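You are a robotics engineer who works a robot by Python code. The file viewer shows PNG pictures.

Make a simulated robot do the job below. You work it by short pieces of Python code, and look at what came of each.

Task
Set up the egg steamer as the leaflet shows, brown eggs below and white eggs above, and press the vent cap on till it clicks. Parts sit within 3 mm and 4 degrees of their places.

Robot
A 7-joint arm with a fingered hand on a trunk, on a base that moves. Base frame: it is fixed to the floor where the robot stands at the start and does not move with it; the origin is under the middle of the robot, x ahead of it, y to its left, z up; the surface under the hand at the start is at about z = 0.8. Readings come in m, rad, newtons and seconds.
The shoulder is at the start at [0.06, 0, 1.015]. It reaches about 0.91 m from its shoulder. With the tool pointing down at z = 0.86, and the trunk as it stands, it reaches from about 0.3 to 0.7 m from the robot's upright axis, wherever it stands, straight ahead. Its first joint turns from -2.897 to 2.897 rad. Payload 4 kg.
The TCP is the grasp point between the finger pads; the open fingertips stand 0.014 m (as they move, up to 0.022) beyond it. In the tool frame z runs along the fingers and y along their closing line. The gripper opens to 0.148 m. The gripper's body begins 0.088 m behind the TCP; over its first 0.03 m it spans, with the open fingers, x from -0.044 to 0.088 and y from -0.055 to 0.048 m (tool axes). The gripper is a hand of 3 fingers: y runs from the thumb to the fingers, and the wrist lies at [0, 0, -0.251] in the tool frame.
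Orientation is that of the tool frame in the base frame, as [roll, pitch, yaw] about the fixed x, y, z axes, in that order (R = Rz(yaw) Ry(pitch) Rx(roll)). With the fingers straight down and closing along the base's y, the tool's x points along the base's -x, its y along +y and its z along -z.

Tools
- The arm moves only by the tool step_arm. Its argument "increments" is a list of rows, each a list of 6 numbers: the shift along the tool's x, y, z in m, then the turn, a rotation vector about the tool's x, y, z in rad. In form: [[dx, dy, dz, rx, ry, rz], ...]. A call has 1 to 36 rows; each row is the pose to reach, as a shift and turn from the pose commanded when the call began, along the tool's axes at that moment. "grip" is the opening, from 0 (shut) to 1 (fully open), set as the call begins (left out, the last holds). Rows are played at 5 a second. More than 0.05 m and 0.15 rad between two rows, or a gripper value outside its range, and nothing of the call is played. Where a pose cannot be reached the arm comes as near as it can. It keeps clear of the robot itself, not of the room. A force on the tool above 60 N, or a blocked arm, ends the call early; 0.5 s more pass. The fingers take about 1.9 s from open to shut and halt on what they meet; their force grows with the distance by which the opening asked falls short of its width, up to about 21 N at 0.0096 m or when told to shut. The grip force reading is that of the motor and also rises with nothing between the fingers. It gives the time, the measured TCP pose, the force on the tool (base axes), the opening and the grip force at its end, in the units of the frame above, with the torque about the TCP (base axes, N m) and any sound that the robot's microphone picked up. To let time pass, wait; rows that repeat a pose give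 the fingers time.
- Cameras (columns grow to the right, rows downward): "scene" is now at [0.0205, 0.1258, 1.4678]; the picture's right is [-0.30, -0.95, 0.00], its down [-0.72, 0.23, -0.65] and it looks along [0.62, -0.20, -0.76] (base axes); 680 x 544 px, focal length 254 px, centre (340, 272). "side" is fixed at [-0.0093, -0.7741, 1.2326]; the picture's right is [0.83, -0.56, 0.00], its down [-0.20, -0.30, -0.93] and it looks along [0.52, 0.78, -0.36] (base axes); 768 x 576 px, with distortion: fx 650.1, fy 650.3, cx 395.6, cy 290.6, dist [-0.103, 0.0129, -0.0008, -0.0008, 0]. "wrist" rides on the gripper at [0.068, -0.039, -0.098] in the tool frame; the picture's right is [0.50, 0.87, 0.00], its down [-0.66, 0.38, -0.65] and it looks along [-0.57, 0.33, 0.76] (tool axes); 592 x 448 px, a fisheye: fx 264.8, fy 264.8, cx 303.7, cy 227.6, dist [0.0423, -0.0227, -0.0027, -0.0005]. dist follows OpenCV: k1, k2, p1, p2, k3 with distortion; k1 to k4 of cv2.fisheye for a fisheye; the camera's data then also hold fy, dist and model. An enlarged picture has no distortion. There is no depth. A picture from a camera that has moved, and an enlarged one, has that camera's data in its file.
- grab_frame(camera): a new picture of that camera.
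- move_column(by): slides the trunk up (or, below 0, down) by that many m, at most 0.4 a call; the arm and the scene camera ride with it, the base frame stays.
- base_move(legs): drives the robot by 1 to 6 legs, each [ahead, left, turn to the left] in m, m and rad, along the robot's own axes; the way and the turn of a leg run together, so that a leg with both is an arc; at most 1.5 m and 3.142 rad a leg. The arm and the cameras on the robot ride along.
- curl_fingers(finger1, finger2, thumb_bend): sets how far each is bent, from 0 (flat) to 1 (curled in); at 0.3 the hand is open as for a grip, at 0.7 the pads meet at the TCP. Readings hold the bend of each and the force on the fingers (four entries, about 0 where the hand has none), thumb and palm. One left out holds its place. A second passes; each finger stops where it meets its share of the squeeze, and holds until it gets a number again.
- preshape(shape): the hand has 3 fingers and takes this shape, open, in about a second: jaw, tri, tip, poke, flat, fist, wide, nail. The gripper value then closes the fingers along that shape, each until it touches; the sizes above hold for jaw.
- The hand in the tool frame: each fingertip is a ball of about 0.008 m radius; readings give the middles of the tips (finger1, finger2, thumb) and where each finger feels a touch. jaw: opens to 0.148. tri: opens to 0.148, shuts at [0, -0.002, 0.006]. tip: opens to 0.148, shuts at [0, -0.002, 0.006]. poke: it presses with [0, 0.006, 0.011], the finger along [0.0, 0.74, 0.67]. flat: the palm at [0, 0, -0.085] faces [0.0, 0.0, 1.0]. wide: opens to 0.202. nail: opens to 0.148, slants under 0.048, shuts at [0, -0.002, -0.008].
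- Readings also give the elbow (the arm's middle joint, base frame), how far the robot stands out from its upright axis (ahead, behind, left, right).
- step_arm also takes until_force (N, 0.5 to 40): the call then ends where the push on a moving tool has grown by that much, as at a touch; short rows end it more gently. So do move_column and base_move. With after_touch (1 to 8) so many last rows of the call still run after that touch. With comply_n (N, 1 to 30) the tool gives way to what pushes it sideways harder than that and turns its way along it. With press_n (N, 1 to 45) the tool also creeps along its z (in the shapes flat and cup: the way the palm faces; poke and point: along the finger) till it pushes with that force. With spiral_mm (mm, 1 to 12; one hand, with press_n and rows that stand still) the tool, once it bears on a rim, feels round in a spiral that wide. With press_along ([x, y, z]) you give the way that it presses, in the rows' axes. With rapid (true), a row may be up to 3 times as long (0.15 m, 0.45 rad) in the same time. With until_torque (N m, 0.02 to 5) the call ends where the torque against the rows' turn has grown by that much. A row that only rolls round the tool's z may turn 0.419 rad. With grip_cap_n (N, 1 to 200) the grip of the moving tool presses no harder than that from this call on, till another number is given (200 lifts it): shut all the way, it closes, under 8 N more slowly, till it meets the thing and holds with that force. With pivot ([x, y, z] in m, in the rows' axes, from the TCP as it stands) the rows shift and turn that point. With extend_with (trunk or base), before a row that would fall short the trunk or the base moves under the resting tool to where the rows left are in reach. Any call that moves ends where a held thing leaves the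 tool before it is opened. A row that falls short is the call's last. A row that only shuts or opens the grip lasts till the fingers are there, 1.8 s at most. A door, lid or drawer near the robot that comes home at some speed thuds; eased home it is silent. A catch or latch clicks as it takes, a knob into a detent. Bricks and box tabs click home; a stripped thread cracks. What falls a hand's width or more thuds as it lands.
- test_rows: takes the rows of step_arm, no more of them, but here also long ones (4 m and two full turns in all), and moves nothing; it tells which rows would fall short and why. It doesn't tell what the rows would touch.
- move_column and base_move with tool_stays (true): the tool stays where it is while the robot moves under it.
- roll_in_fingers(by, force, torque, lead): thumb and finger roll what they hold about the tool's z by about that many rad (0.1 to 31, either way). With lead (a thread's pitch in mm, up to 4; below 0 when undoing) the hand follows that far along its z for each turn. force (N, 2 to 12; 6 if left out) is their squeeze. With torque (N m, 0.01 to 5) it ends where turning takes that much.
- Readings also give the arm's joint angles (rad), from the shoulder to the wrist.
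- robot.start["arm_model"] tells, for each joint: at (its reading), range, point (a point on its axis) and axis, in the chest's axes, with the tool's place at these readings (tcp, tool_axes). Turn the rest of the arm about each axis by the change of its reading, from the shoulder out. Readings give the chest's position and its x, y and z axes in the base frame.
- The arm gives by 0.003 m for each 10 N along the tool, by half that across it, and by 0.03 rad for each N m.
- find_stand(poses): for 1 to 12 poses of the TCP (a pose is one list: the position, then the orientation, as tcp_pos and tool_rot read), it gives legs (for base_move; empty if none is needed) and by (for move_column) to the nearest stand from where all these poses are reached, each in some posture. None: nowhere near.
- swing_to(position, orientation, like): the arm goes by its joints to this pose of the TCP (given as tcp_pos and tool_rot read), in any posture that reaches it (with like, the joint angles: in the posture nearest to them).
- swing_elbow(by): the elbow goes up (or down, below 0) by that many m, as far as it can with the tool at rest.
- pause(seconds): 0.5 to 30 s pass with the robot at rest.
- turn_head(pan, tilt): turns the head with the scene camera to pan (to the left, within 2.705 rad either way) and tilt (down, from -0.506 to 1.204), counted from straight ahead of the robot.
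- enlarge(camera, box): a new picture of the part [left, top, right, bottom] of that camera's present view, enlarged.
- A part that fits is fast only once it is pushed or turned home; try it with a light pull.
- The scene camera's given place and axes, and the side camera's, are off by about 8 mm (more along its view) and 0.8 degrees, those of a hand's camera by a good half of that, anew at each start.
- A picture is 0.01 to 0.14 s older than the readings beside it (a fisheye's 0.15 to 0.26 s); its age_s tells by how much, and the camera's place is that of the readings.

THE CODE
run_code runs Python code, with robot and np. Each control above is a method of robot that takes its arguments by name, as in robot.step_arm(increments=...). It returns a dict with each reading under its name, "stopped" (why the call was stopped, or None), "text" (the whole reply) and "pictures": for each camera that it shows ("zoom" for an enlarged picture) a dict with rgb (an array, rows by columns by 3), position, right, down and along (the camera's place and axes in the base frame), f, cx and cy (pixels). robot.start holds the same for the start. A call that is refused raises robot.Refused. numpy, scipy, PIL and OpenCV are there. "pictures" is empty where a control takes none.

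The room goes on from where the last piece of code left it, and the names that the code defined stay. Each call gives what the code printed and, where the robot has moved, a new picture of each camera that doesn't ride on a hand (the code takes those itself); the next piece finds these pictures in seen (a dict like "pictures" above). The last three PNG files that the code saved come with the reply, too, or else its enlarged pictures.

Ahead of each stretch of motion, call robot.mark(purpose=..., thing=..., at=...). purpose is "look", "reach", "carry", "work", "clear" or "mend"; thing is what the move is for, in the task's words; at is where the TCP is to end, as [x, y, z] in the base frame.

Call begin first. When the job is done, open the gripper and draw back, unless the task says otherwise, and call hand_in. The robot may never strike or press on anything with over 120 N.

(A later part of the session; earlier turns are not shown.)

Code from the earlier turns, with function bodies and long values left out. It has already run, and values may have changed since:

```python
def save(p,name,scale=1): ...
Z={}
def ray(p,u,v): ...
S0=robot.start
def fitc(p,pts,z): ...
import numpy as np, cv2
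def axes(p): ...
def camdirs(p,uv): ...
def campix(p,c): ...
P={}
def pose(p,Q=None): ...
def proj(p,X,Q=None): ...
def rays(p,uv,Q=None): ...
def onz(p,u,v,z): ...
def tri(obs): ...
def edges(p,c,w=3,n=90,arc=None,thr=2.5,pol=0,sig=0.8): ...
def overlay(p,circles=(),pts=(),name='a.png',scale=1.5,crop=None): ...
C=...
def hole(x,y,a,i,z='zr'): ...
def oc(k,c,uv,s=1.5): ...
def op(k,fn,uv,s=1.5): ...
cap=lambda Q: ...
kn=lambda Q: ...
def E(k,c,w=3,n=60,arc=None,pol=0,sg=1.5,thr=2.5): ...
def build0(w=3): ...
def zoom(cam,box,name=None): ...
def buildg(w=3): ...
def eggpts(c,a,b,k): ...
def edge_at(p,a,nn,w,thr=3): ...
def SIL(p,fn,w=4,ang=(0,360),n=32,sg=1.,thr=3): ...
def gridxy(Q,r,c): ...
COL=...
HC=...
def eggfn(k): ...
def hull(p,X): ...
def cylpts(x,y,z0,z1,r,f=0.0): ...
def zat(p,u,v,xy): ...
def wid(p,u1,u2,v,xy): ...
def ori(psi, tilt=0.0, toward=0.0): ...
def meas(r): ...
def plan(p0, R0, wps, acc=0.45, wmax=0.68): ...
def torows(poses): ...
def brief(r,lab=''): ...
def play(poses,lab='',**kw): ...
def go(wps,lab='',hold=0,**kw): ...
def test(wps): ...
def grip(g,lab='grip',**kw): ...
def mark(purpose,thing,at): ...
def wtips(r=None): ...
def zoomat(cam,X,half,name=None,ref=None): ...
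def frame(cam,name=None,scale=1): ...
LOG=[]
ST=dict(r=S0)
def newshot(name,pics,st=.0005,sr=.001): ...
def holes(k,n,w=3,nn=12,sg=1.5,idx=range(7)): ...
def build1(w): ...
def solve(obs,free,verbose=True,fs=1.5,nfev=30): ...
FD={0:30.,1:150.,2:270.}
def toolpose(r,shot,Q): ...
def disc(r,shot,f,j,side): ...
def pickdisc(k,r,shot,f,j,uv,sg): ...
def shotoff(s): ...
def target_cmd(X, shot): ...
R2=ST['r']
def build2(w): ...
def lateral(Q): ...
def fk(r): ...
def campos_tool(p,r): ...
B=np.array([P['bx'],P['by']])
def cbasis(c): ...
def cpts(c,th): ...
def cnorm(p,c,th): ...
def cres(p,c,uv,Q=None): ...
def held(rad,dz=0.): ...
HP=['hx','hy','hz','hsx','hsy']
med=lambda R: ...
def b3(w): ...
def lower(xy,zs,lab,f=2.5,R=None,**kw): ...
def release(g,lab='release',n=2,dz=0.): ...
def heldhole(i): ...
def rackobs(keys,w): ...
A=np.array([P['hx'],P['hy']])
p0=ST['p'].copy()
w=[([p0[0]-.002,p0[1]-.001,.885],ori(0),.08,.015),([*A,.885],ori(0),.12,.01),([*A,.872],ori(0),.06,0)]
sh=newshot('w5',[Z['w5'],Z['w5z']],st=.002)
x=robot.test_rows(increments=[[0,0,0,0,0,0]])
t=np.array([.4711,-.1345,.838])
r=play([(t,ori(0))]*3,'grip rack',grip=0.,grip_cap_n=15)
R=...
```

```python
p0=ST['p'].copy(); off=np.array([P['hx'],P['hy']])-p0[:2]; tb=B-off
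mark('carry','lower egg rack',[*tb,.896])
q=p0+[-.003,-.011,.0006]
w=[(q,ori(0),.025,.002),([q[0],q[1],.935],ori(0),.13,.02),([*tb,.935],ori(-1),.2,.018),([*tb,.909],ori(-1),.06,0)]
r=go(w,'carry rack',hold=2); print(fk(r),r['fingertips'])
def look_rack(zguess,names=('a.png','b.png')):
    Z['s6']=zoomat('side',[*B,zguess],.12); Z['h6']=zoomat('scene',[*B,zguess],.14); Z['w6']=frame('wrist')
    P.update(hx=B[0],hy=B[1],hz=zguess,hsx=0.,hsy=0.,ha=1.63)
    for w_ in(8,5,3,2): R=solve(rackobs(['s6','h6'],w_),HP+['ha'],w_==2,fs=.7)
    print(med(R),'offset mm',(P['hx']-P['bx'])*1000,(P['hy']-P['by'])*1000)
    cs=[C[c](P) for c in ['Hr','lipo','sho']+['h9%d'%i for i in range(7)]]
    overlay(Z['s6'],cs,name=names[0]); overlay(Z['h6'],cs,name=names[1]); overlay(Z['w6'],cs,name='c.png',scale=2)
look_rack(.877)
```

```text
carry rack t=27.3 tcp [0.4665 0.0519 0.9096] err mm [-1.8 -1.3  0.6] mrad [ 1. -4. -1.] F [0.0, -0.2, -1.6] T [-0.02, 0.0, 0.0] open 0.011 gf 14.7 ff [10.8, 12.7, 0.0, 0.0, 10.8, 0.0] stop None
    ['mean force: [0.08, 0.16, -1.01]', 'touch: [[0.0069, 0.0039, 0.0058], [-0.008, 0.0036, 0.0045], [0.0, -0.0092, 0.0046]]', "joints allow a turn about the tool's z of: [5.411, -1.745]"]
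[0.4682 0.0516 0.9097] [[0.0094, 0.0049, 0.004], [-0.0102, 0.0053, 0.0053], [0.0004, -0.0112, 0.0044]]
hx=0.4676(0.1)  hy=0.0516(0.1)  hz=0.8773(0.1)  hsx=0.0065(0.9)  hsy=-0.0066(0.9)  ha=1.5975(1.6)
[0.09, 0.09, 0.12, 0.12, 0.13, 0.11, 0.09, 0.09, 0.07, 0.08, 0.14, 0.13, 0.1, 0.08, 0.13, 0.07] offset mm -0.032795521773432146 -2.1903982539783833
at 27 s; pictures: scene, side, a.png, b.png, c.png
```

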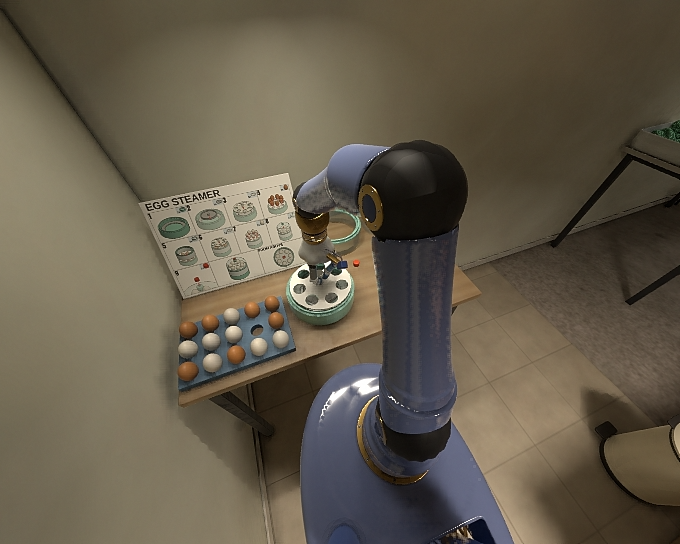

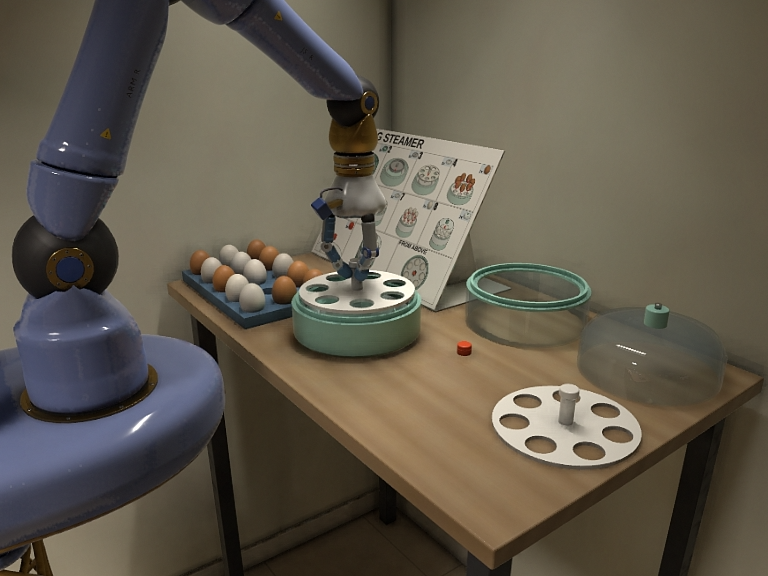

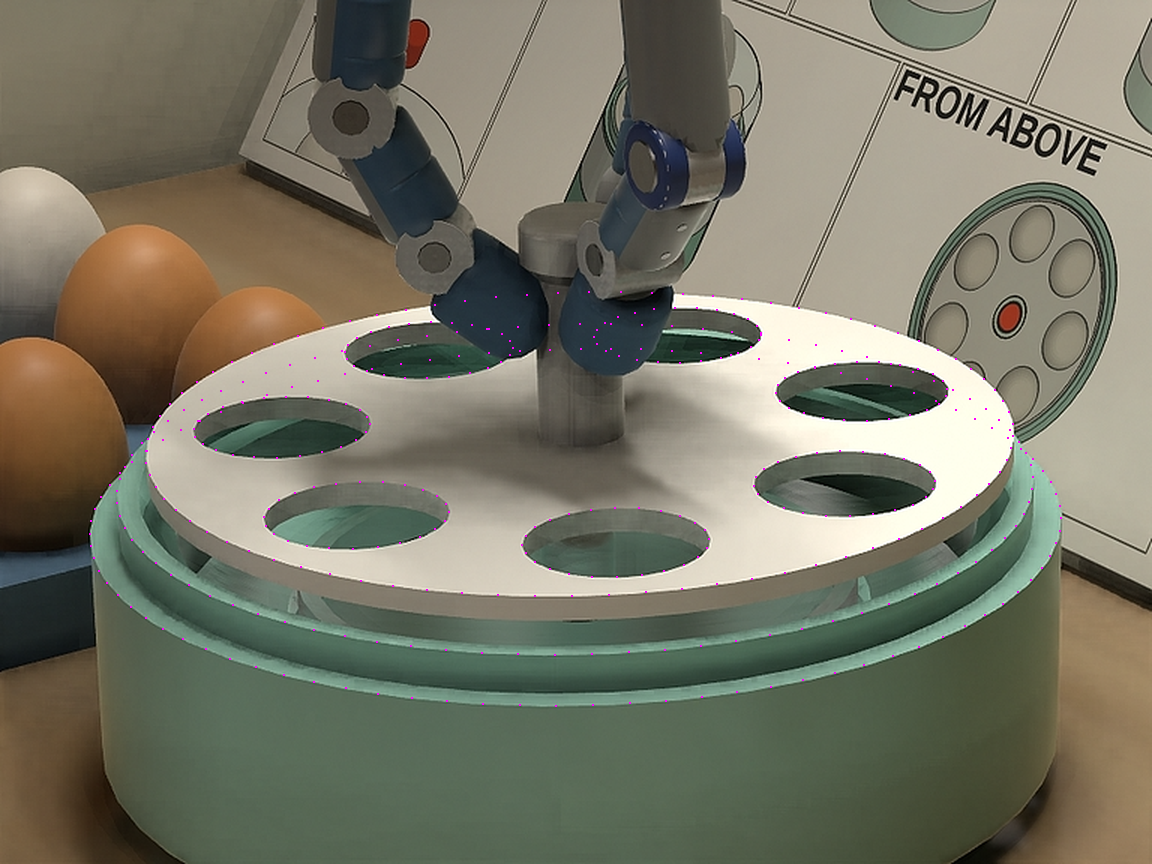

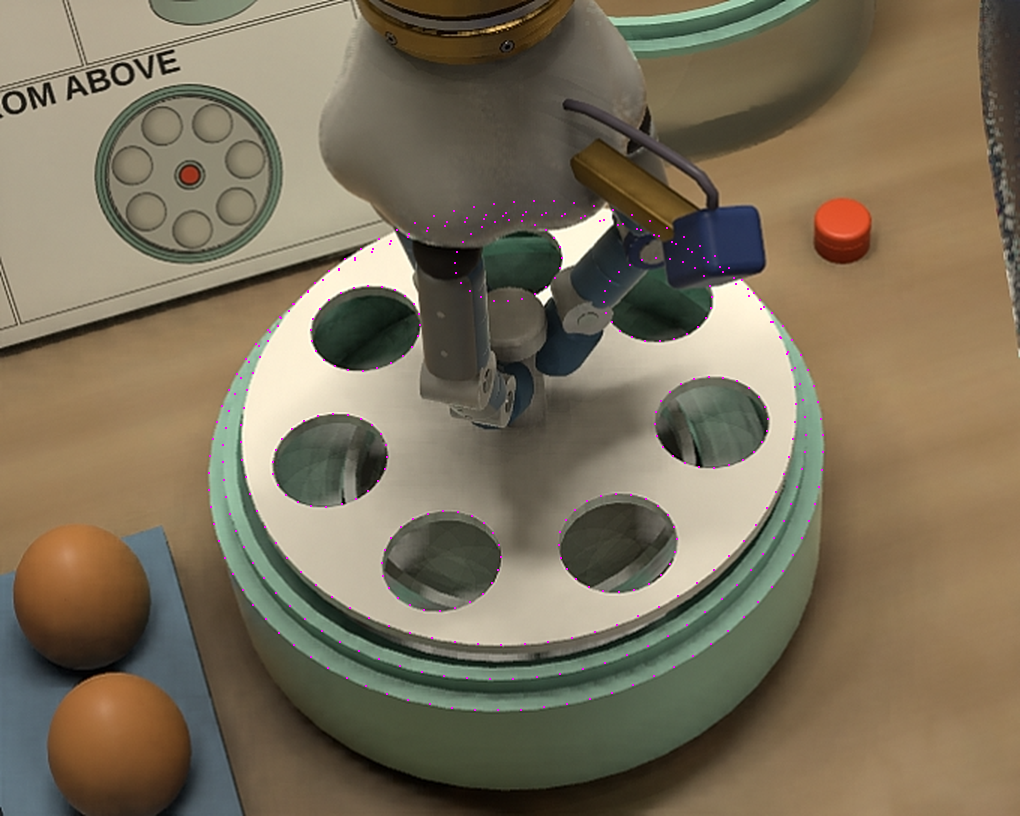

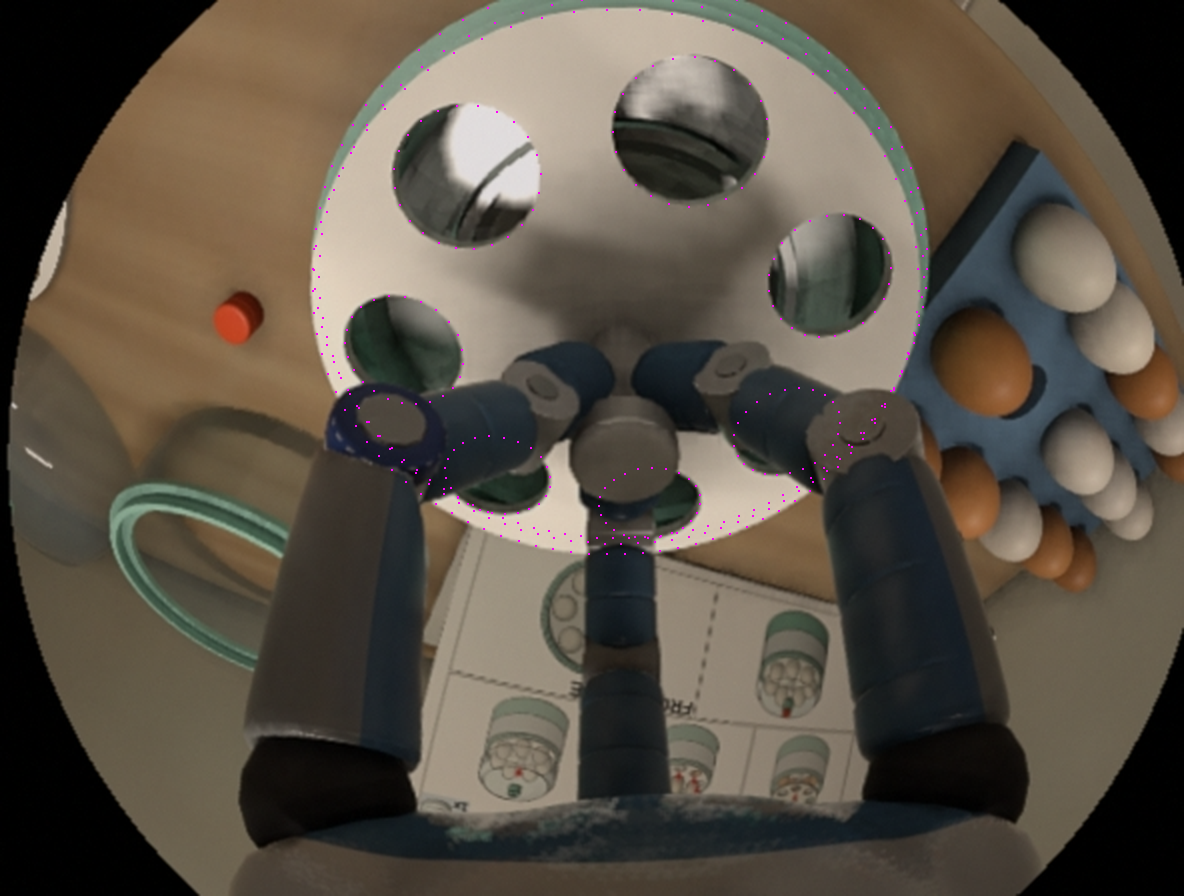

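```python
t=ST['p']+np.array([0,.0020,-.003])
r=play([(t,ori(.9))]*3,'align'); print(fk(r))
look_rack(.8743)
```

```text
align t=28.0 tcp [0.4688 0.055  0.9063] err mm [ 0.5 -0.2  0.3] mrad [ 3. -2. -3.] F [-0.3, 0.1, -1.3] T [0.04, 0.0, 0.02] open 0.011 gf 15.3 ff [11.3, 12.8, 0.1, 0.0, 10.9, 0.0] stop None
    ['mean force: [0.34, -0.04, -1.4]', 'touch: [[0.007, 0.0058, 0.0062], [-0.0076, 0.0048, 0.0049], [0.0001, -0.009, 0.0047]]', "joints allow a turn about the tool's z of: [5.411, -1.745]"]
[0.4695 0.0546 0.9076]
hx=0.4686(0.1)  hy=0.0545(0.1)  hz=0.8747(0.1)  hsx=0.0071(0.9)  hsy=-0.0090(0.9)  ha=1.6354(1.6)
[0.08, 0.05, 0.07, 0.07, 0.07, 0.08, 0.04, 0.05, 0.11, 0.09, 0.11, 0.07, 0.08, 0.19, 0.13, 0.1] offset mm 0.920052930970805 0.7131349947308158
at 28 s; pictures: scene, side, a.png, b.png, c.png
```

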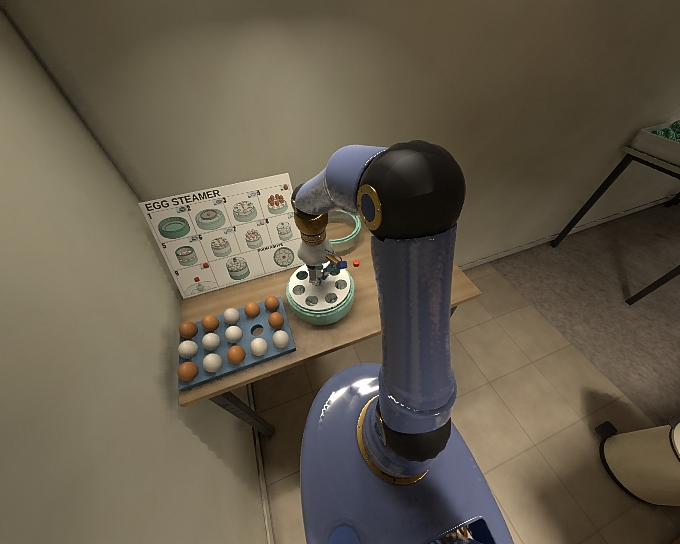

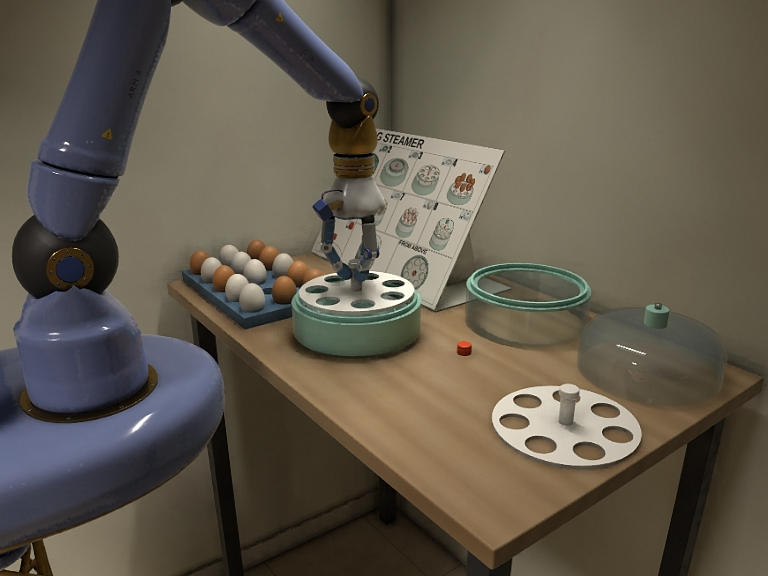

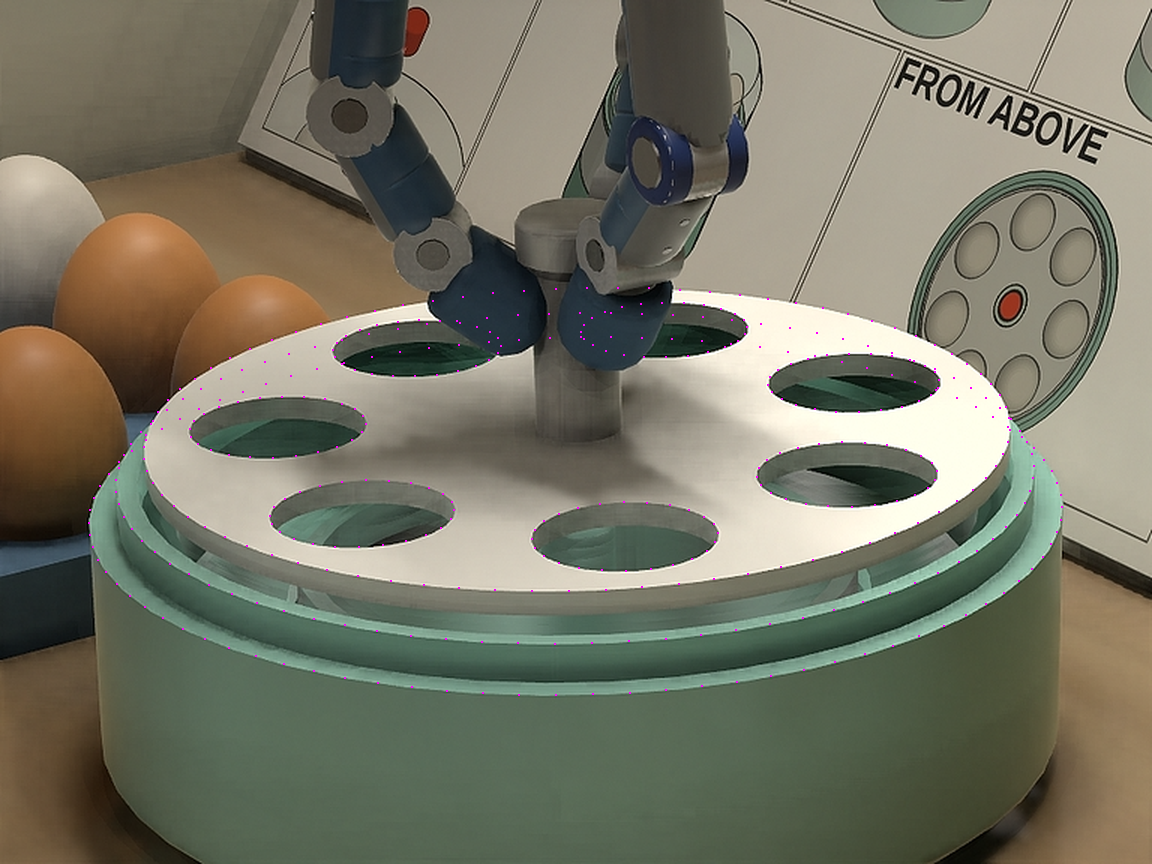

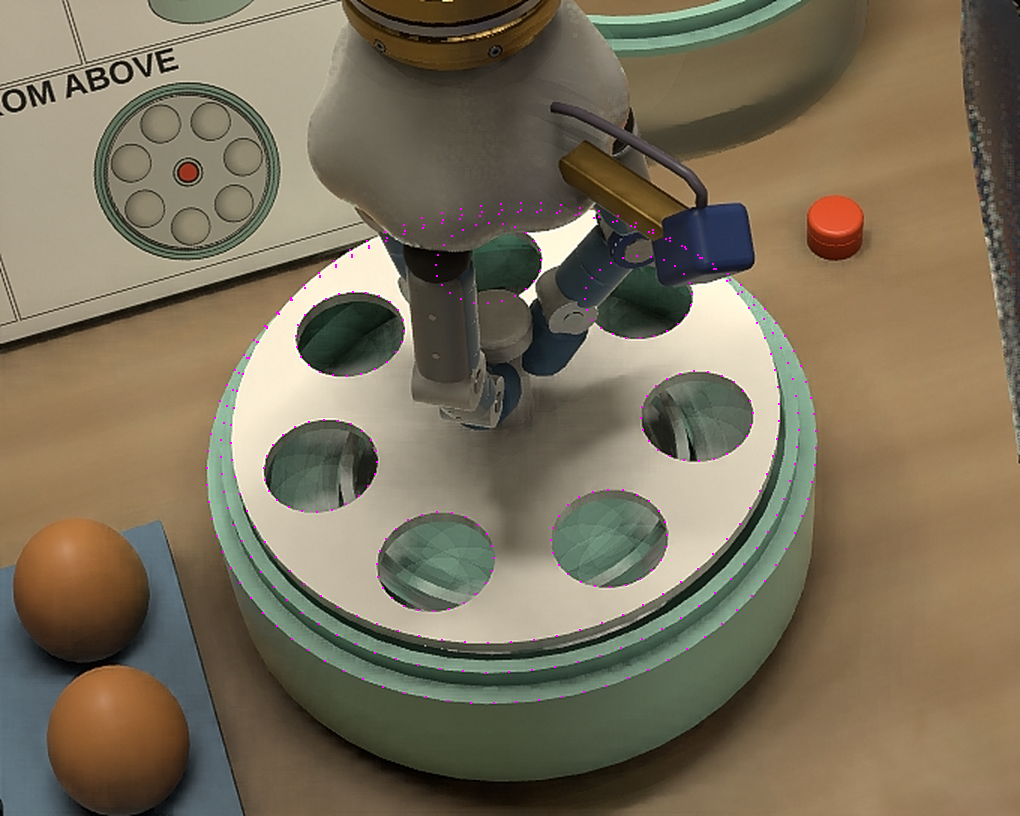

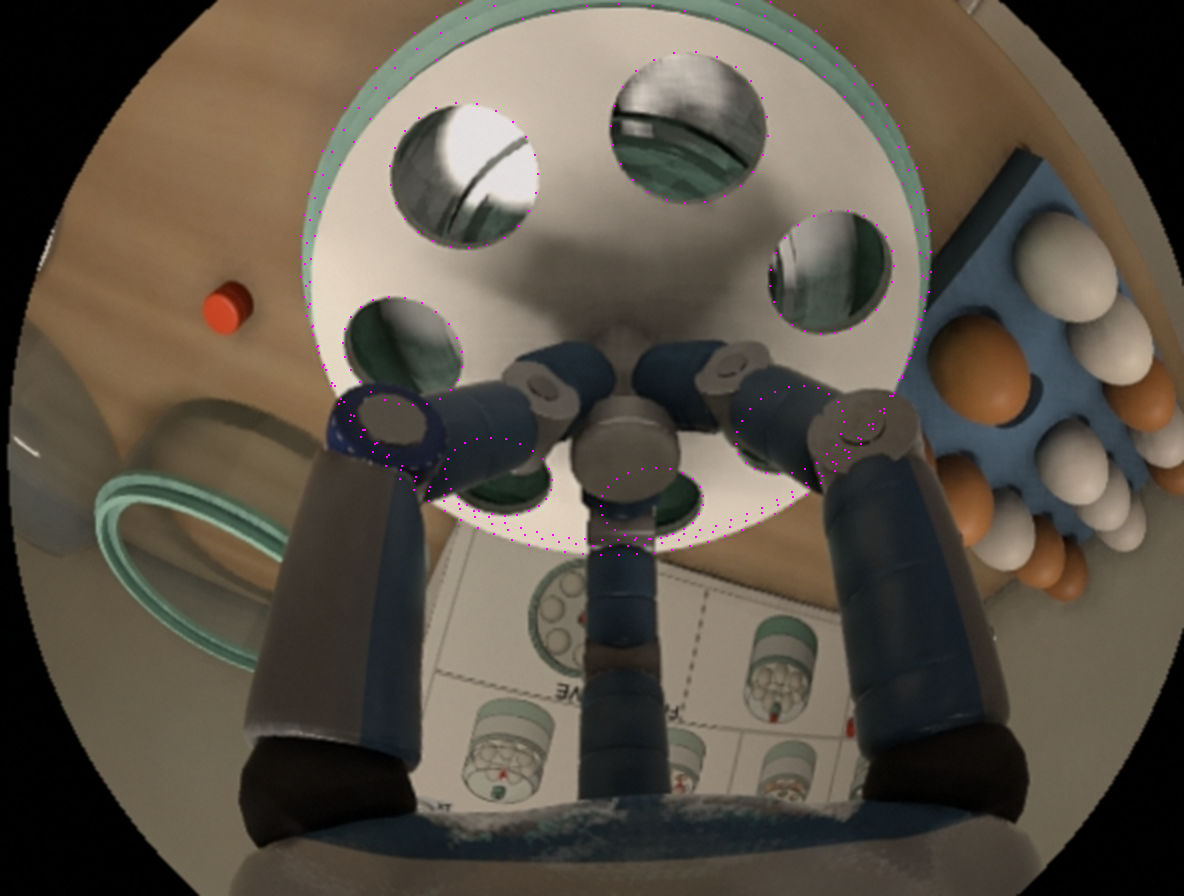

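```python
xy=ST['p'][:2]+np.array([-.0007,-.0006])
r=lower(xy,[.9052,.904,.902,.8995,.897,.8955,.894,.8925],'set rack',f=3); print(fk(r))
look_rack(.864)
```

```text
set rack t=30.1 tcp [0.4677 0.0551 0.8949] err mm [0. 0. 0.] mrad [ 4. -2. -3.] F [0.2, -0.2, -0.3] T [0.04, 0.0, 0.0] open 0.011 gf 15.3 ff [11.7, 13.0, 0.0, 0.0, 11.4, 0.1] stop stopped in row 8: the force on the tool changed by as much as was asked; the commanded pose now lies on the row's line, as far along as the tool got
    ['touch: [[0.0068, 0.0053, 0.0061], [-0.0087, 0.0047, 0.0062], [-0.0002, -0.0095, 0.0045]]', "joints allow a turn about the tool's z of: [5.411, -2.443]", "stopped in row 8: the force on the tool changed by as much as was asked; the commanded pose now lies on the row's line, as far along as the tool got"]
[0.4681 0.0545 0.8959]
hx=0.4683(0.1)  hy=0.0544(0.1)  hz=0.8639(0.1)  hsx=-0.0007(1.1)  hsy=0.0002(1.0)  ha=1.6340(1.6)
[0.16, 0.07, 0.12, 0.15, 0.1, 0.07, 0.14, 0.03, 0.23, 0.05, 0.07, 0.05, 0.07, 0.11, 0.07, 0.06] offset mm 0.6878154522523272 0.6311911356877489
at 30 s; pictures: scene, side, a.png, b.png, c.png
```

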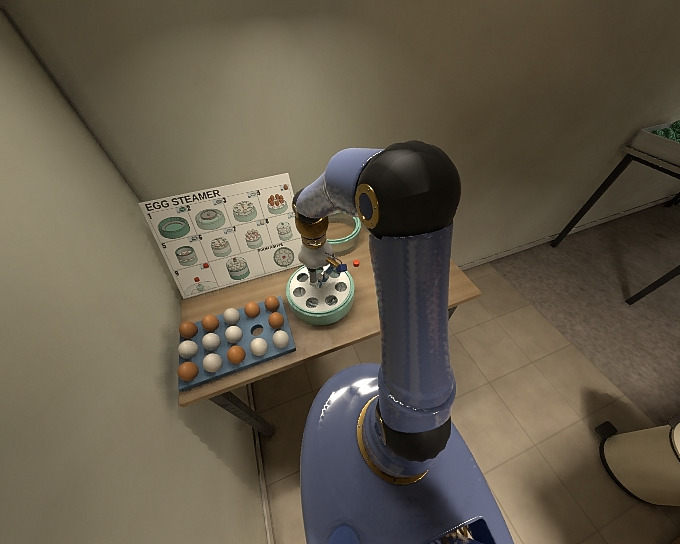

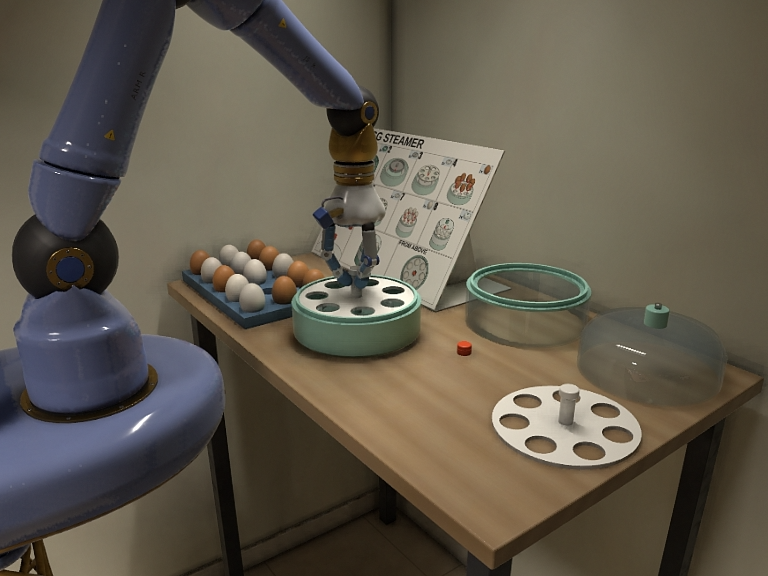

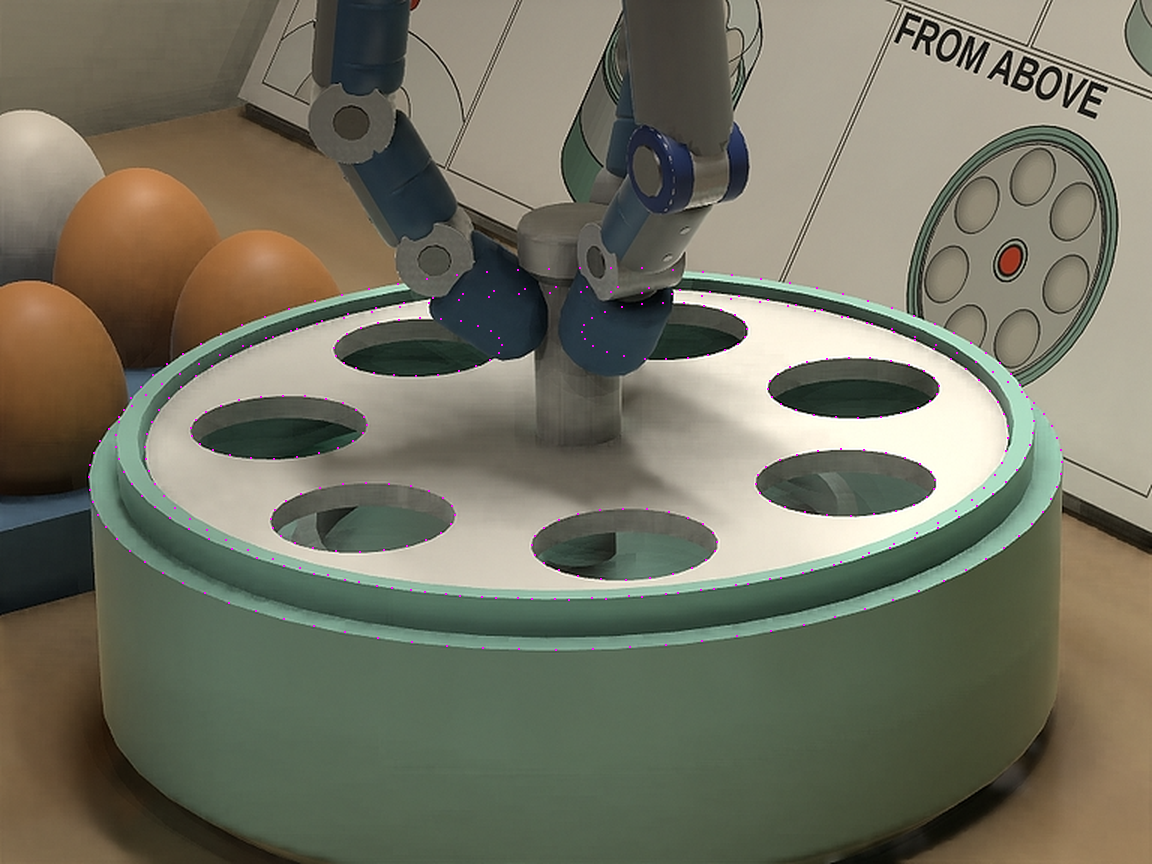

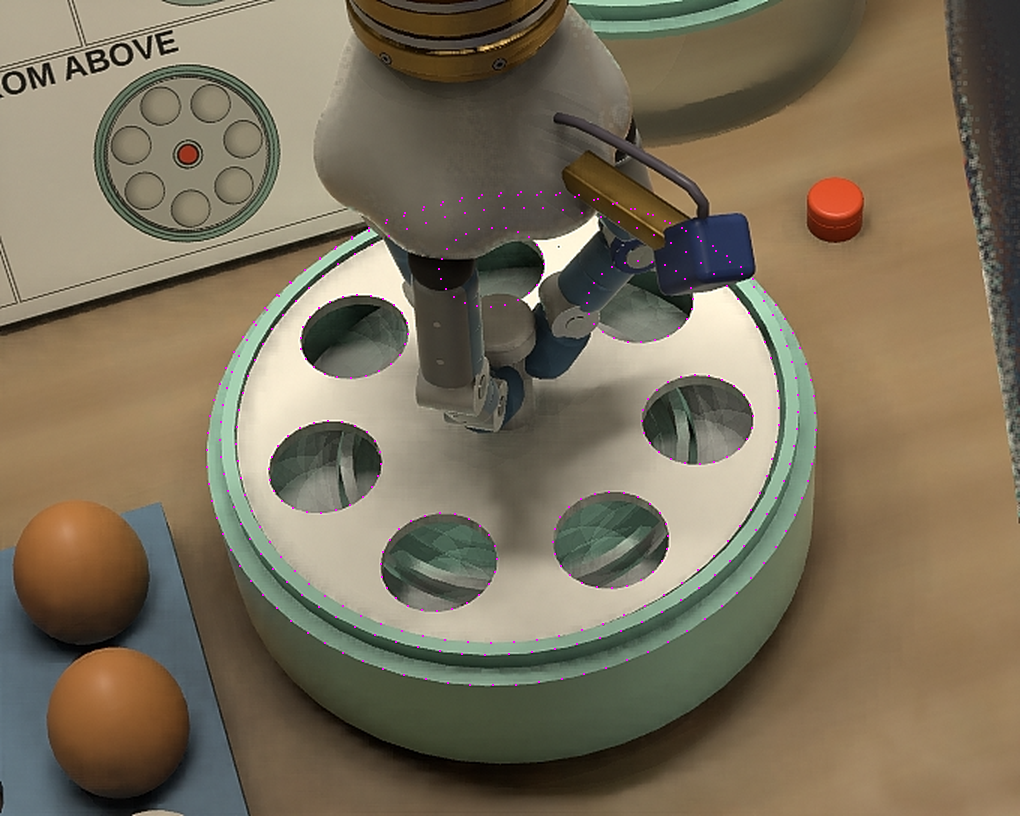

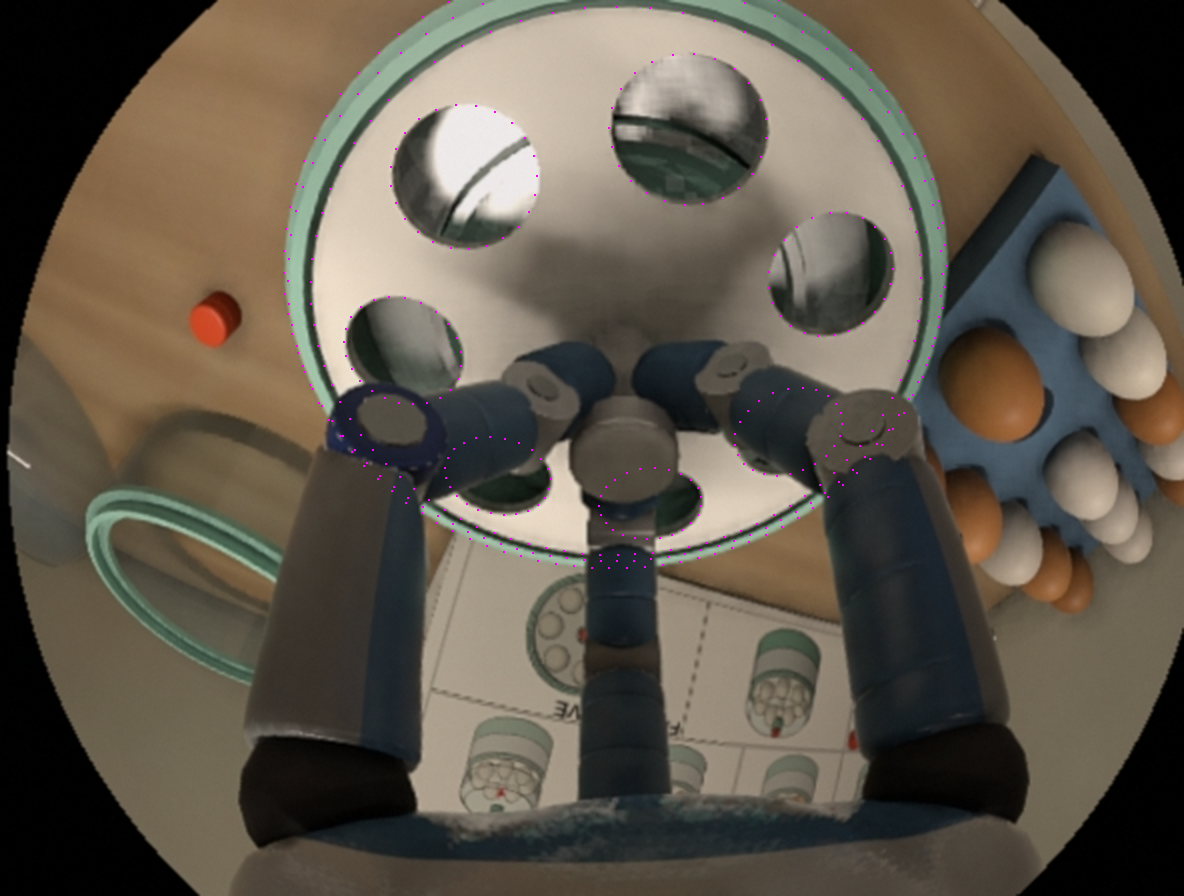

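```python
RACK1=dict(x=P['hx'],y=P['hy'],z=P['hz'],a=P['ha'])
CT=np.array([.0664,-.0393,-.0986])
def toolfrom(p,Rm):
    s=p.get('shot'); return np.array(p['position'])+(shotoff(s) if s else 0)-Rm@CT
def rz(pic,tp,Rm,f,uv,hw):
    a=np.radians(FD[f]); e=Rm@np.array([np.cos(a),np.sin(a),0]); t=Rm@np.array([-np.sin(a),np.cos(a),0])
    o,d=rays(pic,[uv]); d=d[0]; s=np.sign((o-tp)@t); k=(s*hw-(o-tp)@t)/(d@t); X=o+k*d-tp
    return np.round([X@e,X@Rm[:,2]],4)
r4=[r for l,r in LOG if l=='to rack'][0]; Rm=meas(r4)[1]; tp=toolfrom(Z['w4'],Rm)
print('0.046 wrist',[rz(Z['w4'],tp,Rm,f,np.array(uv)/1.5,hw) for f,uv,hw in[(0,(707,306),.0095),(0,(611,247),.008),(2,(228,300),.0095),(2,(347,264),.008)]])
print('0.046 side',[rz(Z['s4'],fk(r4),Rm,f,uv,hw) for f,uv,hw in[(0,(181,205),.0095),(0,(220,306),.008),(2,(474,273),.0095),(2,(437,340),.008)]])
Rm=meas(R2)[1]; tp=toolfrom(Z['w2'],Rm)
print('0.035 wrist',[rz(Z['w2'],tp,Rm,f,np.array(uv)/2,hw) for f,uv,hw in[(0,(921,411),.0095),(0,(792,338),.008),(2,(328,404),.0095),(2,(481,360),.008)]])
Rm=meas(S0)[1]; tp=toolfrom(Z['w0'],Rm)
print('0.148 wrist',[rz(Z['w0'],tp,Rm,f,np.array(uv)/2,hw) for f,uv,hw in[(0,(1020,405),.0095),(0,(972,282),.008),(2,(238,397),.0095),(2,(272,274),.008)]])
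print('outline f1 0.046',[rz(Z['s4'],fk(r4),meas(r4)[1],0,uv,0) for uv in[(150,190),(192,300),(210,340),(263,376),(301,340),(247,287),(213,200),(195,85),(245,122)]])
# eggs again
Z['w6e']=zoom('wrist',[440,60,592,300],'a.png'); Z['s_e2']=zoom('side',[180,225,310,322],'b.png'); Z['h_e2']=zoom('scene',[170,290,305,398])
sh=newshot('w6',[Z['w6'],Z['w6e']],st=.001)
for w_ in(2,2): R=solve(rackobs(['w6'],w_)+[E('w6','lipo',2),E('w6','glo',2)],sh,w_==2,fs=.7)
P['ez']+=.001
for w_ in(5,3,3):
    OE=[SIL(Z['h_e2'],eggfn(k),min(w_,4),n=16) for k in HC]+[SIL(Z['s_e2'],eggfn(k),w_*1.5,(-25,205) if k in[(0,4),(1,4)] else (60,180)) for k in HC if k!=(2,4)]+[SIL(Z['w6e'],eggfn(k),3,n=24) for k in[(0,4),(1,4),(1,2)]]+[SIL(Z['w_eggs'],eggfn(k),3,n=16) for k in[(0,4),(1,4),(2,4),(2,3),(2,2),(1,2)]]
    R=solve(OE,'ex ey et ep ez ea eb ek'.split(),w_==3,fs=.7)
print(med(R))
overlay(Z['s_e2'],pts=np.concatenate([hull(Z['s_e2'],eggfn(k)(P)) for k in [(0,4),(1,4),(0,0),(1,2),(2,0)]]),name='b.png')
overlay(Z['w6e'],pts=np.concatenate([hull(Z['w6e'],eggfn(k)(P))[::2] for k in HC]),name='a.png')
```

```text
0.046 wrist [array([ 0.0562, -0.0428]), array([ 0.0463, -0.0089]), array([ 0.0581, -0.0432]), array([ 0.0399, -0.0138])]
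0.046 side [array([ 0.0578, -0.042 ]), array([ 0.0472, -0.0094]), array([ 0.0553, -0.041 ]), array([ 0.0373, -0.0122])]
0.035 wrist [array([ 0.0529, -0.0416]), array([ 0.0412, -0.0083]), array([ 0.0551, -0.0421]), array([ 0.0365, -0.0138])]
0.148 wrist [array([ 0.0662, -0.0482]), array([ 0.0784, -0.0148]), array([ 0.0667, -0.0476]), array([ 0.0794, -0.0154])]
outline f1 0.046 [array([ 0.0664, -0.0423]), array([ 0.0549, -0.0073]), array([0.0499, 0.0058]), array([0.0347, 0.0179]), array([0.0237, 0.0065]), array([ 0.0392, -0.011 ]), array([ 0.0487, -0.0387]), array([ 0.0534, -0.0741]), array([ 0.0396, -0.0626])]
w6_0=0.0003(0.2)  w6_1=-0.0002(0.2)  w6_2=0.0003(0.2)  w6_3=-0.0002(0.9)  w6_4=-0.0004(0.9)  w6_5=-0.0002(0.9)
w6_0=0.0002(0.2)  w6_1=-0.0002(0.2)  w6_2=0.0004(0.2)  w6_3=-0.0004(0.9)  w6_4=-0.0008(0.9)  w6_5=-0.0002(0.9)
ex=0.4014(0.1)  ey=0.3142(0.1)  et=0.0464(0.5)  ep=0.0584(0.0)  ez=0.8359(0.3)  ea=0.0213(0.1)  eb=0.0292(0.3)  ek=0.0105(14.4)
ex=0.4015(0.1)  ey=0.3143(0.1)  et=0.0462(0.5)  ep=0.0584(0.0)  ez=0.8362(0.3)  ea=0.0213(0.1)  eb=0.0289(0.3)  ek=0.0212(14.2)
[0.53, 0.6, 1.33, 1.41, 0.89, 1.66, 0.71, 0.26, 1.9, 2.31, 1.9, 2.11, 0.77, 0.35, 0.51, 0.95, 1.7, 2.83, 1.22, 0.5, 0.31, 2.84, 2.59, 2.08, 1.47, 0.7, 0.22, 0.83, 1.66, 0.5, 0.26, 1.45, 1.41, 1.64, 1.31, 0.16]
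at 30 s; pictures: b.png, a.png
```

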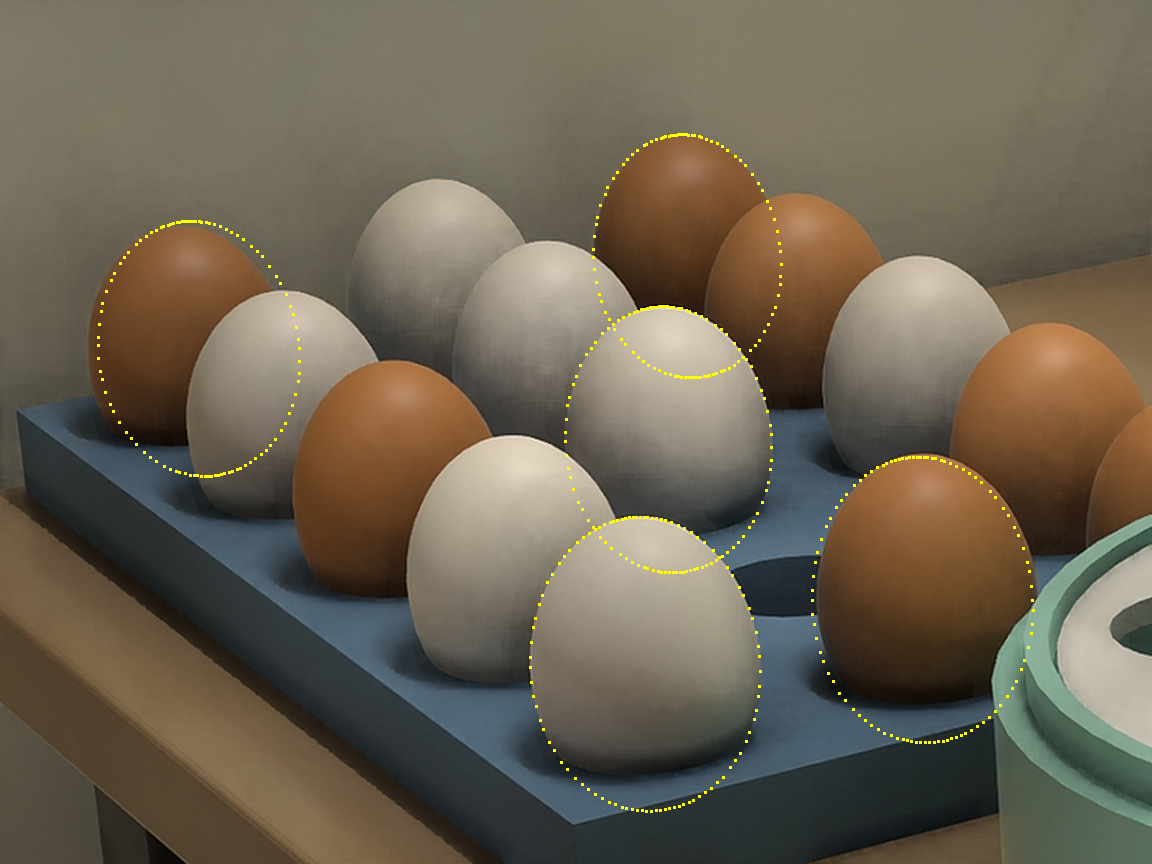

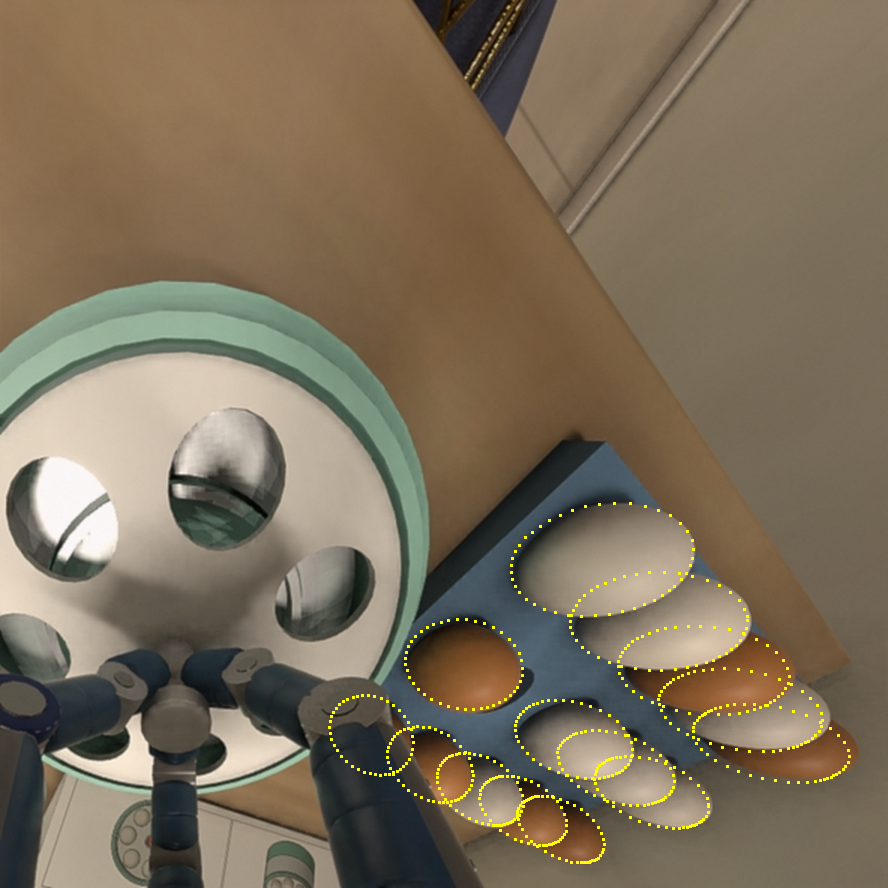

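```python
for k in HC: P['e%d%dx'%k],P['e%d%dy'%k]=gridxy(P,*k)
def eggfn(k): return lambda Q:eggpts([Q['e%d%dx'%k],Q['e%d%dy'%k],Q['ez']],Q['ea'],Q['eb'],Q['ek'])
ef=[s%k for k in HC for s in('e%d%dx','e%d%dy')]
P['ek']=0.
for w_ in(5,4,3):
    OE=[SIL(Z['h_e2'],eggfn(k),min(w_,4),n=20) for k in HC]+[SIL(Z['s_e2'],eggfn(k),w_*2,(-25,205) if k in[(0,4),(1,4)] else (60,180),sg=2) for k in HC if k!=(2,4)]+[SIL(Z['w6e'],eggfn(k),3,n=24) for k in[(0,4),(1,4)]]+[SIL(Z['w_eggs'],eggfn(k),3,n=16) for k in[(0,4),(1,4),(2,4),(2,3),(2,2),(1,2)]]
    R=solve(OE,ef+'ez ea eb'.split(),False,fs=.7,nfev=8)
print(med(R),P['ez'],P['ea'],P['eb'])
EG={k:np.array([P['e%d%dx'%k],P['e%d%dy'%k]]) for k in HC}
Am=np.array([[1,k[0]-1,2-k[1]] for k in EG]); sol=np.linalg.lstsq(Am,np.array(list(EG.values())),rcond=None)[0]; print(sol,np.linalg.norm(sol[1:],axis=1))
for k,a in zip(EG,Am): print(k,COL[k],EG[k],np.round((EG[k]-a@sol)*1000,1))
overlay(Z['s_e2'],pts=np.concatenate([hull(Z['s_e2'],eggfn(k)(P)) for k in [(0,4),(1,4),(0,0),(1,2),(2,0)]]),name='b.png')
overlay(Z['h_e2'],pts=np.concatenate([hull(Z['h_e2'],eggfn(k)(P))[::2] for k in HC]),name='a.png')
```

```text
[0.27, 0.12, 0.19, 0.15, 0.16, 0.28, 0.16, 0.13, 0.19, 0.21, 0.25, 0.18, 0.14, 0.16, 0.24, 0.25, 0.35, 0.5, 0.26, 0.23, 0.42, 0.42, 0.19, 0.24, 0.39, 0.33, 0.41, 0.43, 0.31, 0.21, 0.17, 0.18, 0.18, 0.15, 0.12] 0.8359956477920143 0.021216674724243153 0.02899087085418653
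[[ 0.4014  0.3141]
 [ 0.0597  0.0035]
 [-0.0034  0.0578]] [0.0598 0.0579]
(2, 0) B [0.4543 0.4332] [-0. -0.]
(2, 1) B [0.4577 0.3754] [-0.  0.]
(2, 2) W [0.4611 0.3176] [ 0. -0.]
(2, 3) B [0.4645 0.2598] [ 0. -0.]
(2, 4) B [0.4678 0.202 ] [-0.1 -0. ]
(1, 0) W [0.3946 0.4298] [0.  0.1]
(1, 1) W [0.398 0.372] [0.1 0.1]
(1, 2) W [0.4014 0.3141] [0.1 0. ]
(1, 4) B [0.4082 0.1985] [ 0.1 -0. ]
(0, 0) B [0.3348 0.4262] [-0. -0.]
(0, 1) W [0.3382 0.3684] [-0.1 -0. ]
(0, 2) B [0.3416 0.3105] [-0.  -0.1]
(0, 3) W [0.3451 0.2528] [0. 0.]
(0, 4) W [0.3484 0.1951] [-0.  0.]
at 30 s; pictures: b.png, a.png
```

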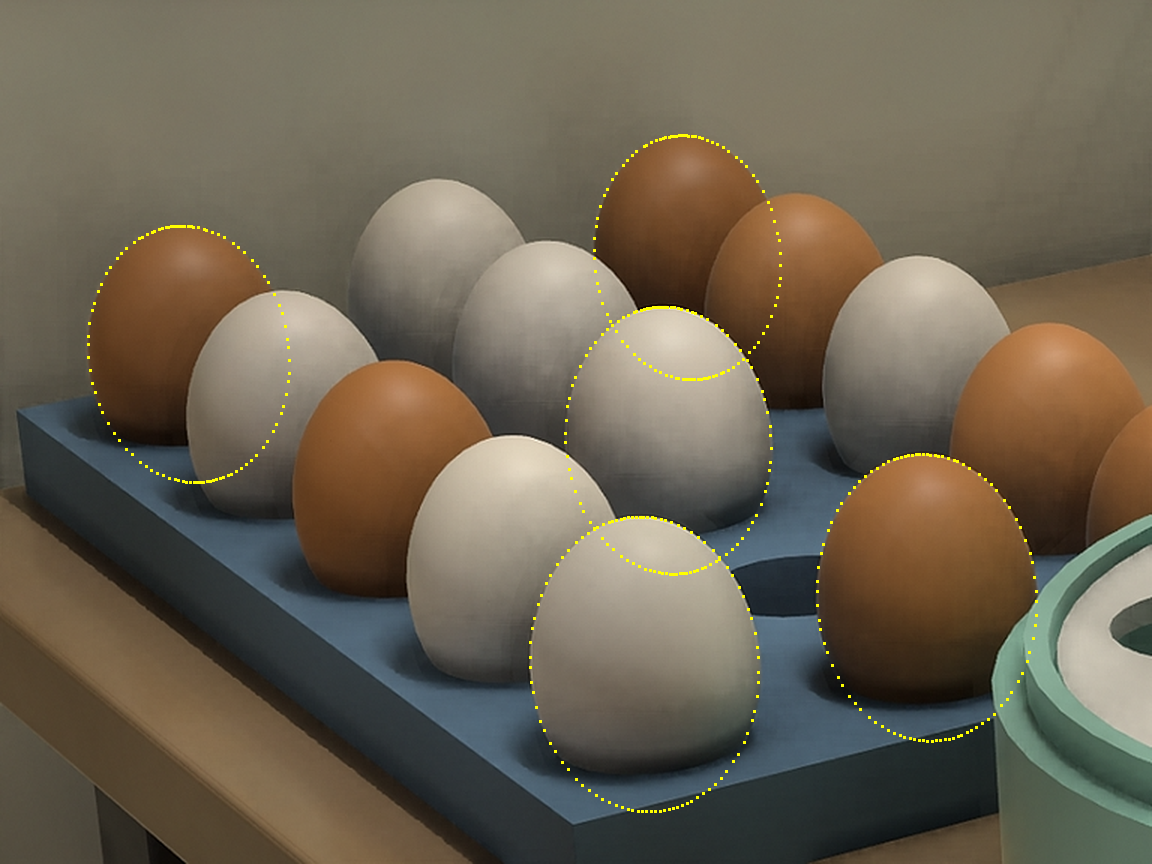

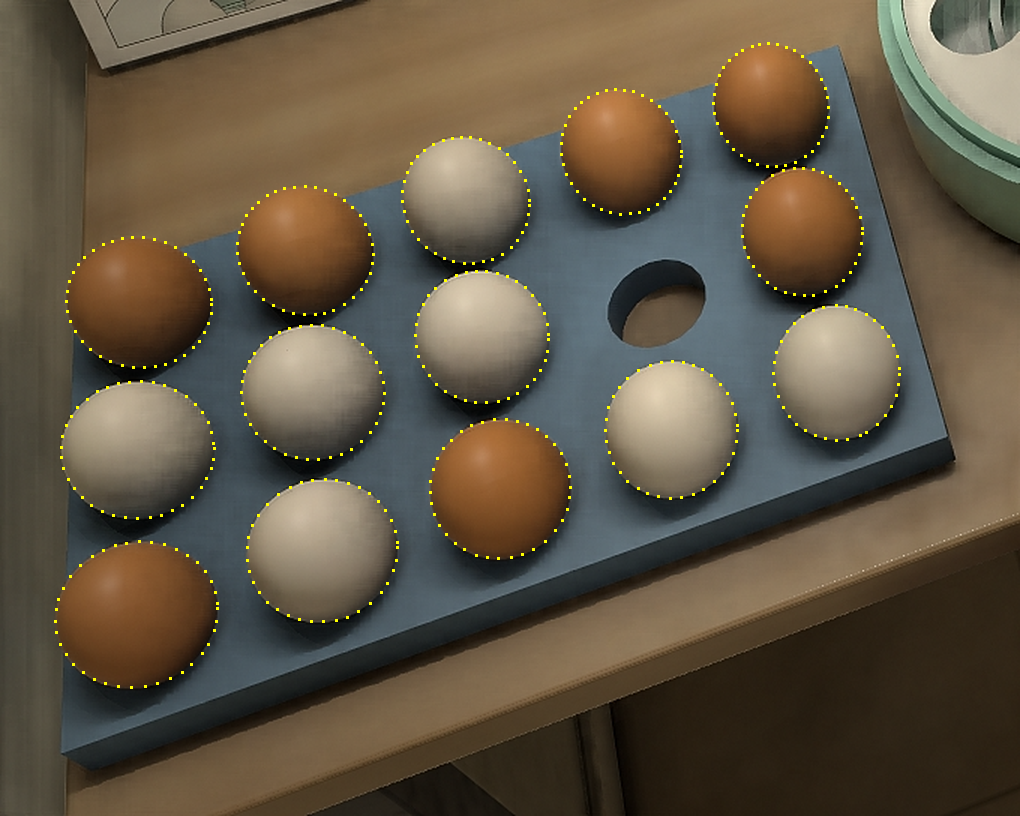

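```python
Z['s_corner']=zoom('side',[340,0,470,130],'a.png'); Z['h_corner']=zoom('scene',[20,40,220,200],'b.png'); Z['h_wall']=zoom('scene',[130,270,230,420],'c.png')
for k in('s_corner','h_corner','h_wall'): print(Z[k]['rgb'].shape)
```

```text
(576, 768, 3)
(544, 680, 3)
(544, 680, 3)
at 30 s; pictures: a.png, b.png, c.png
```

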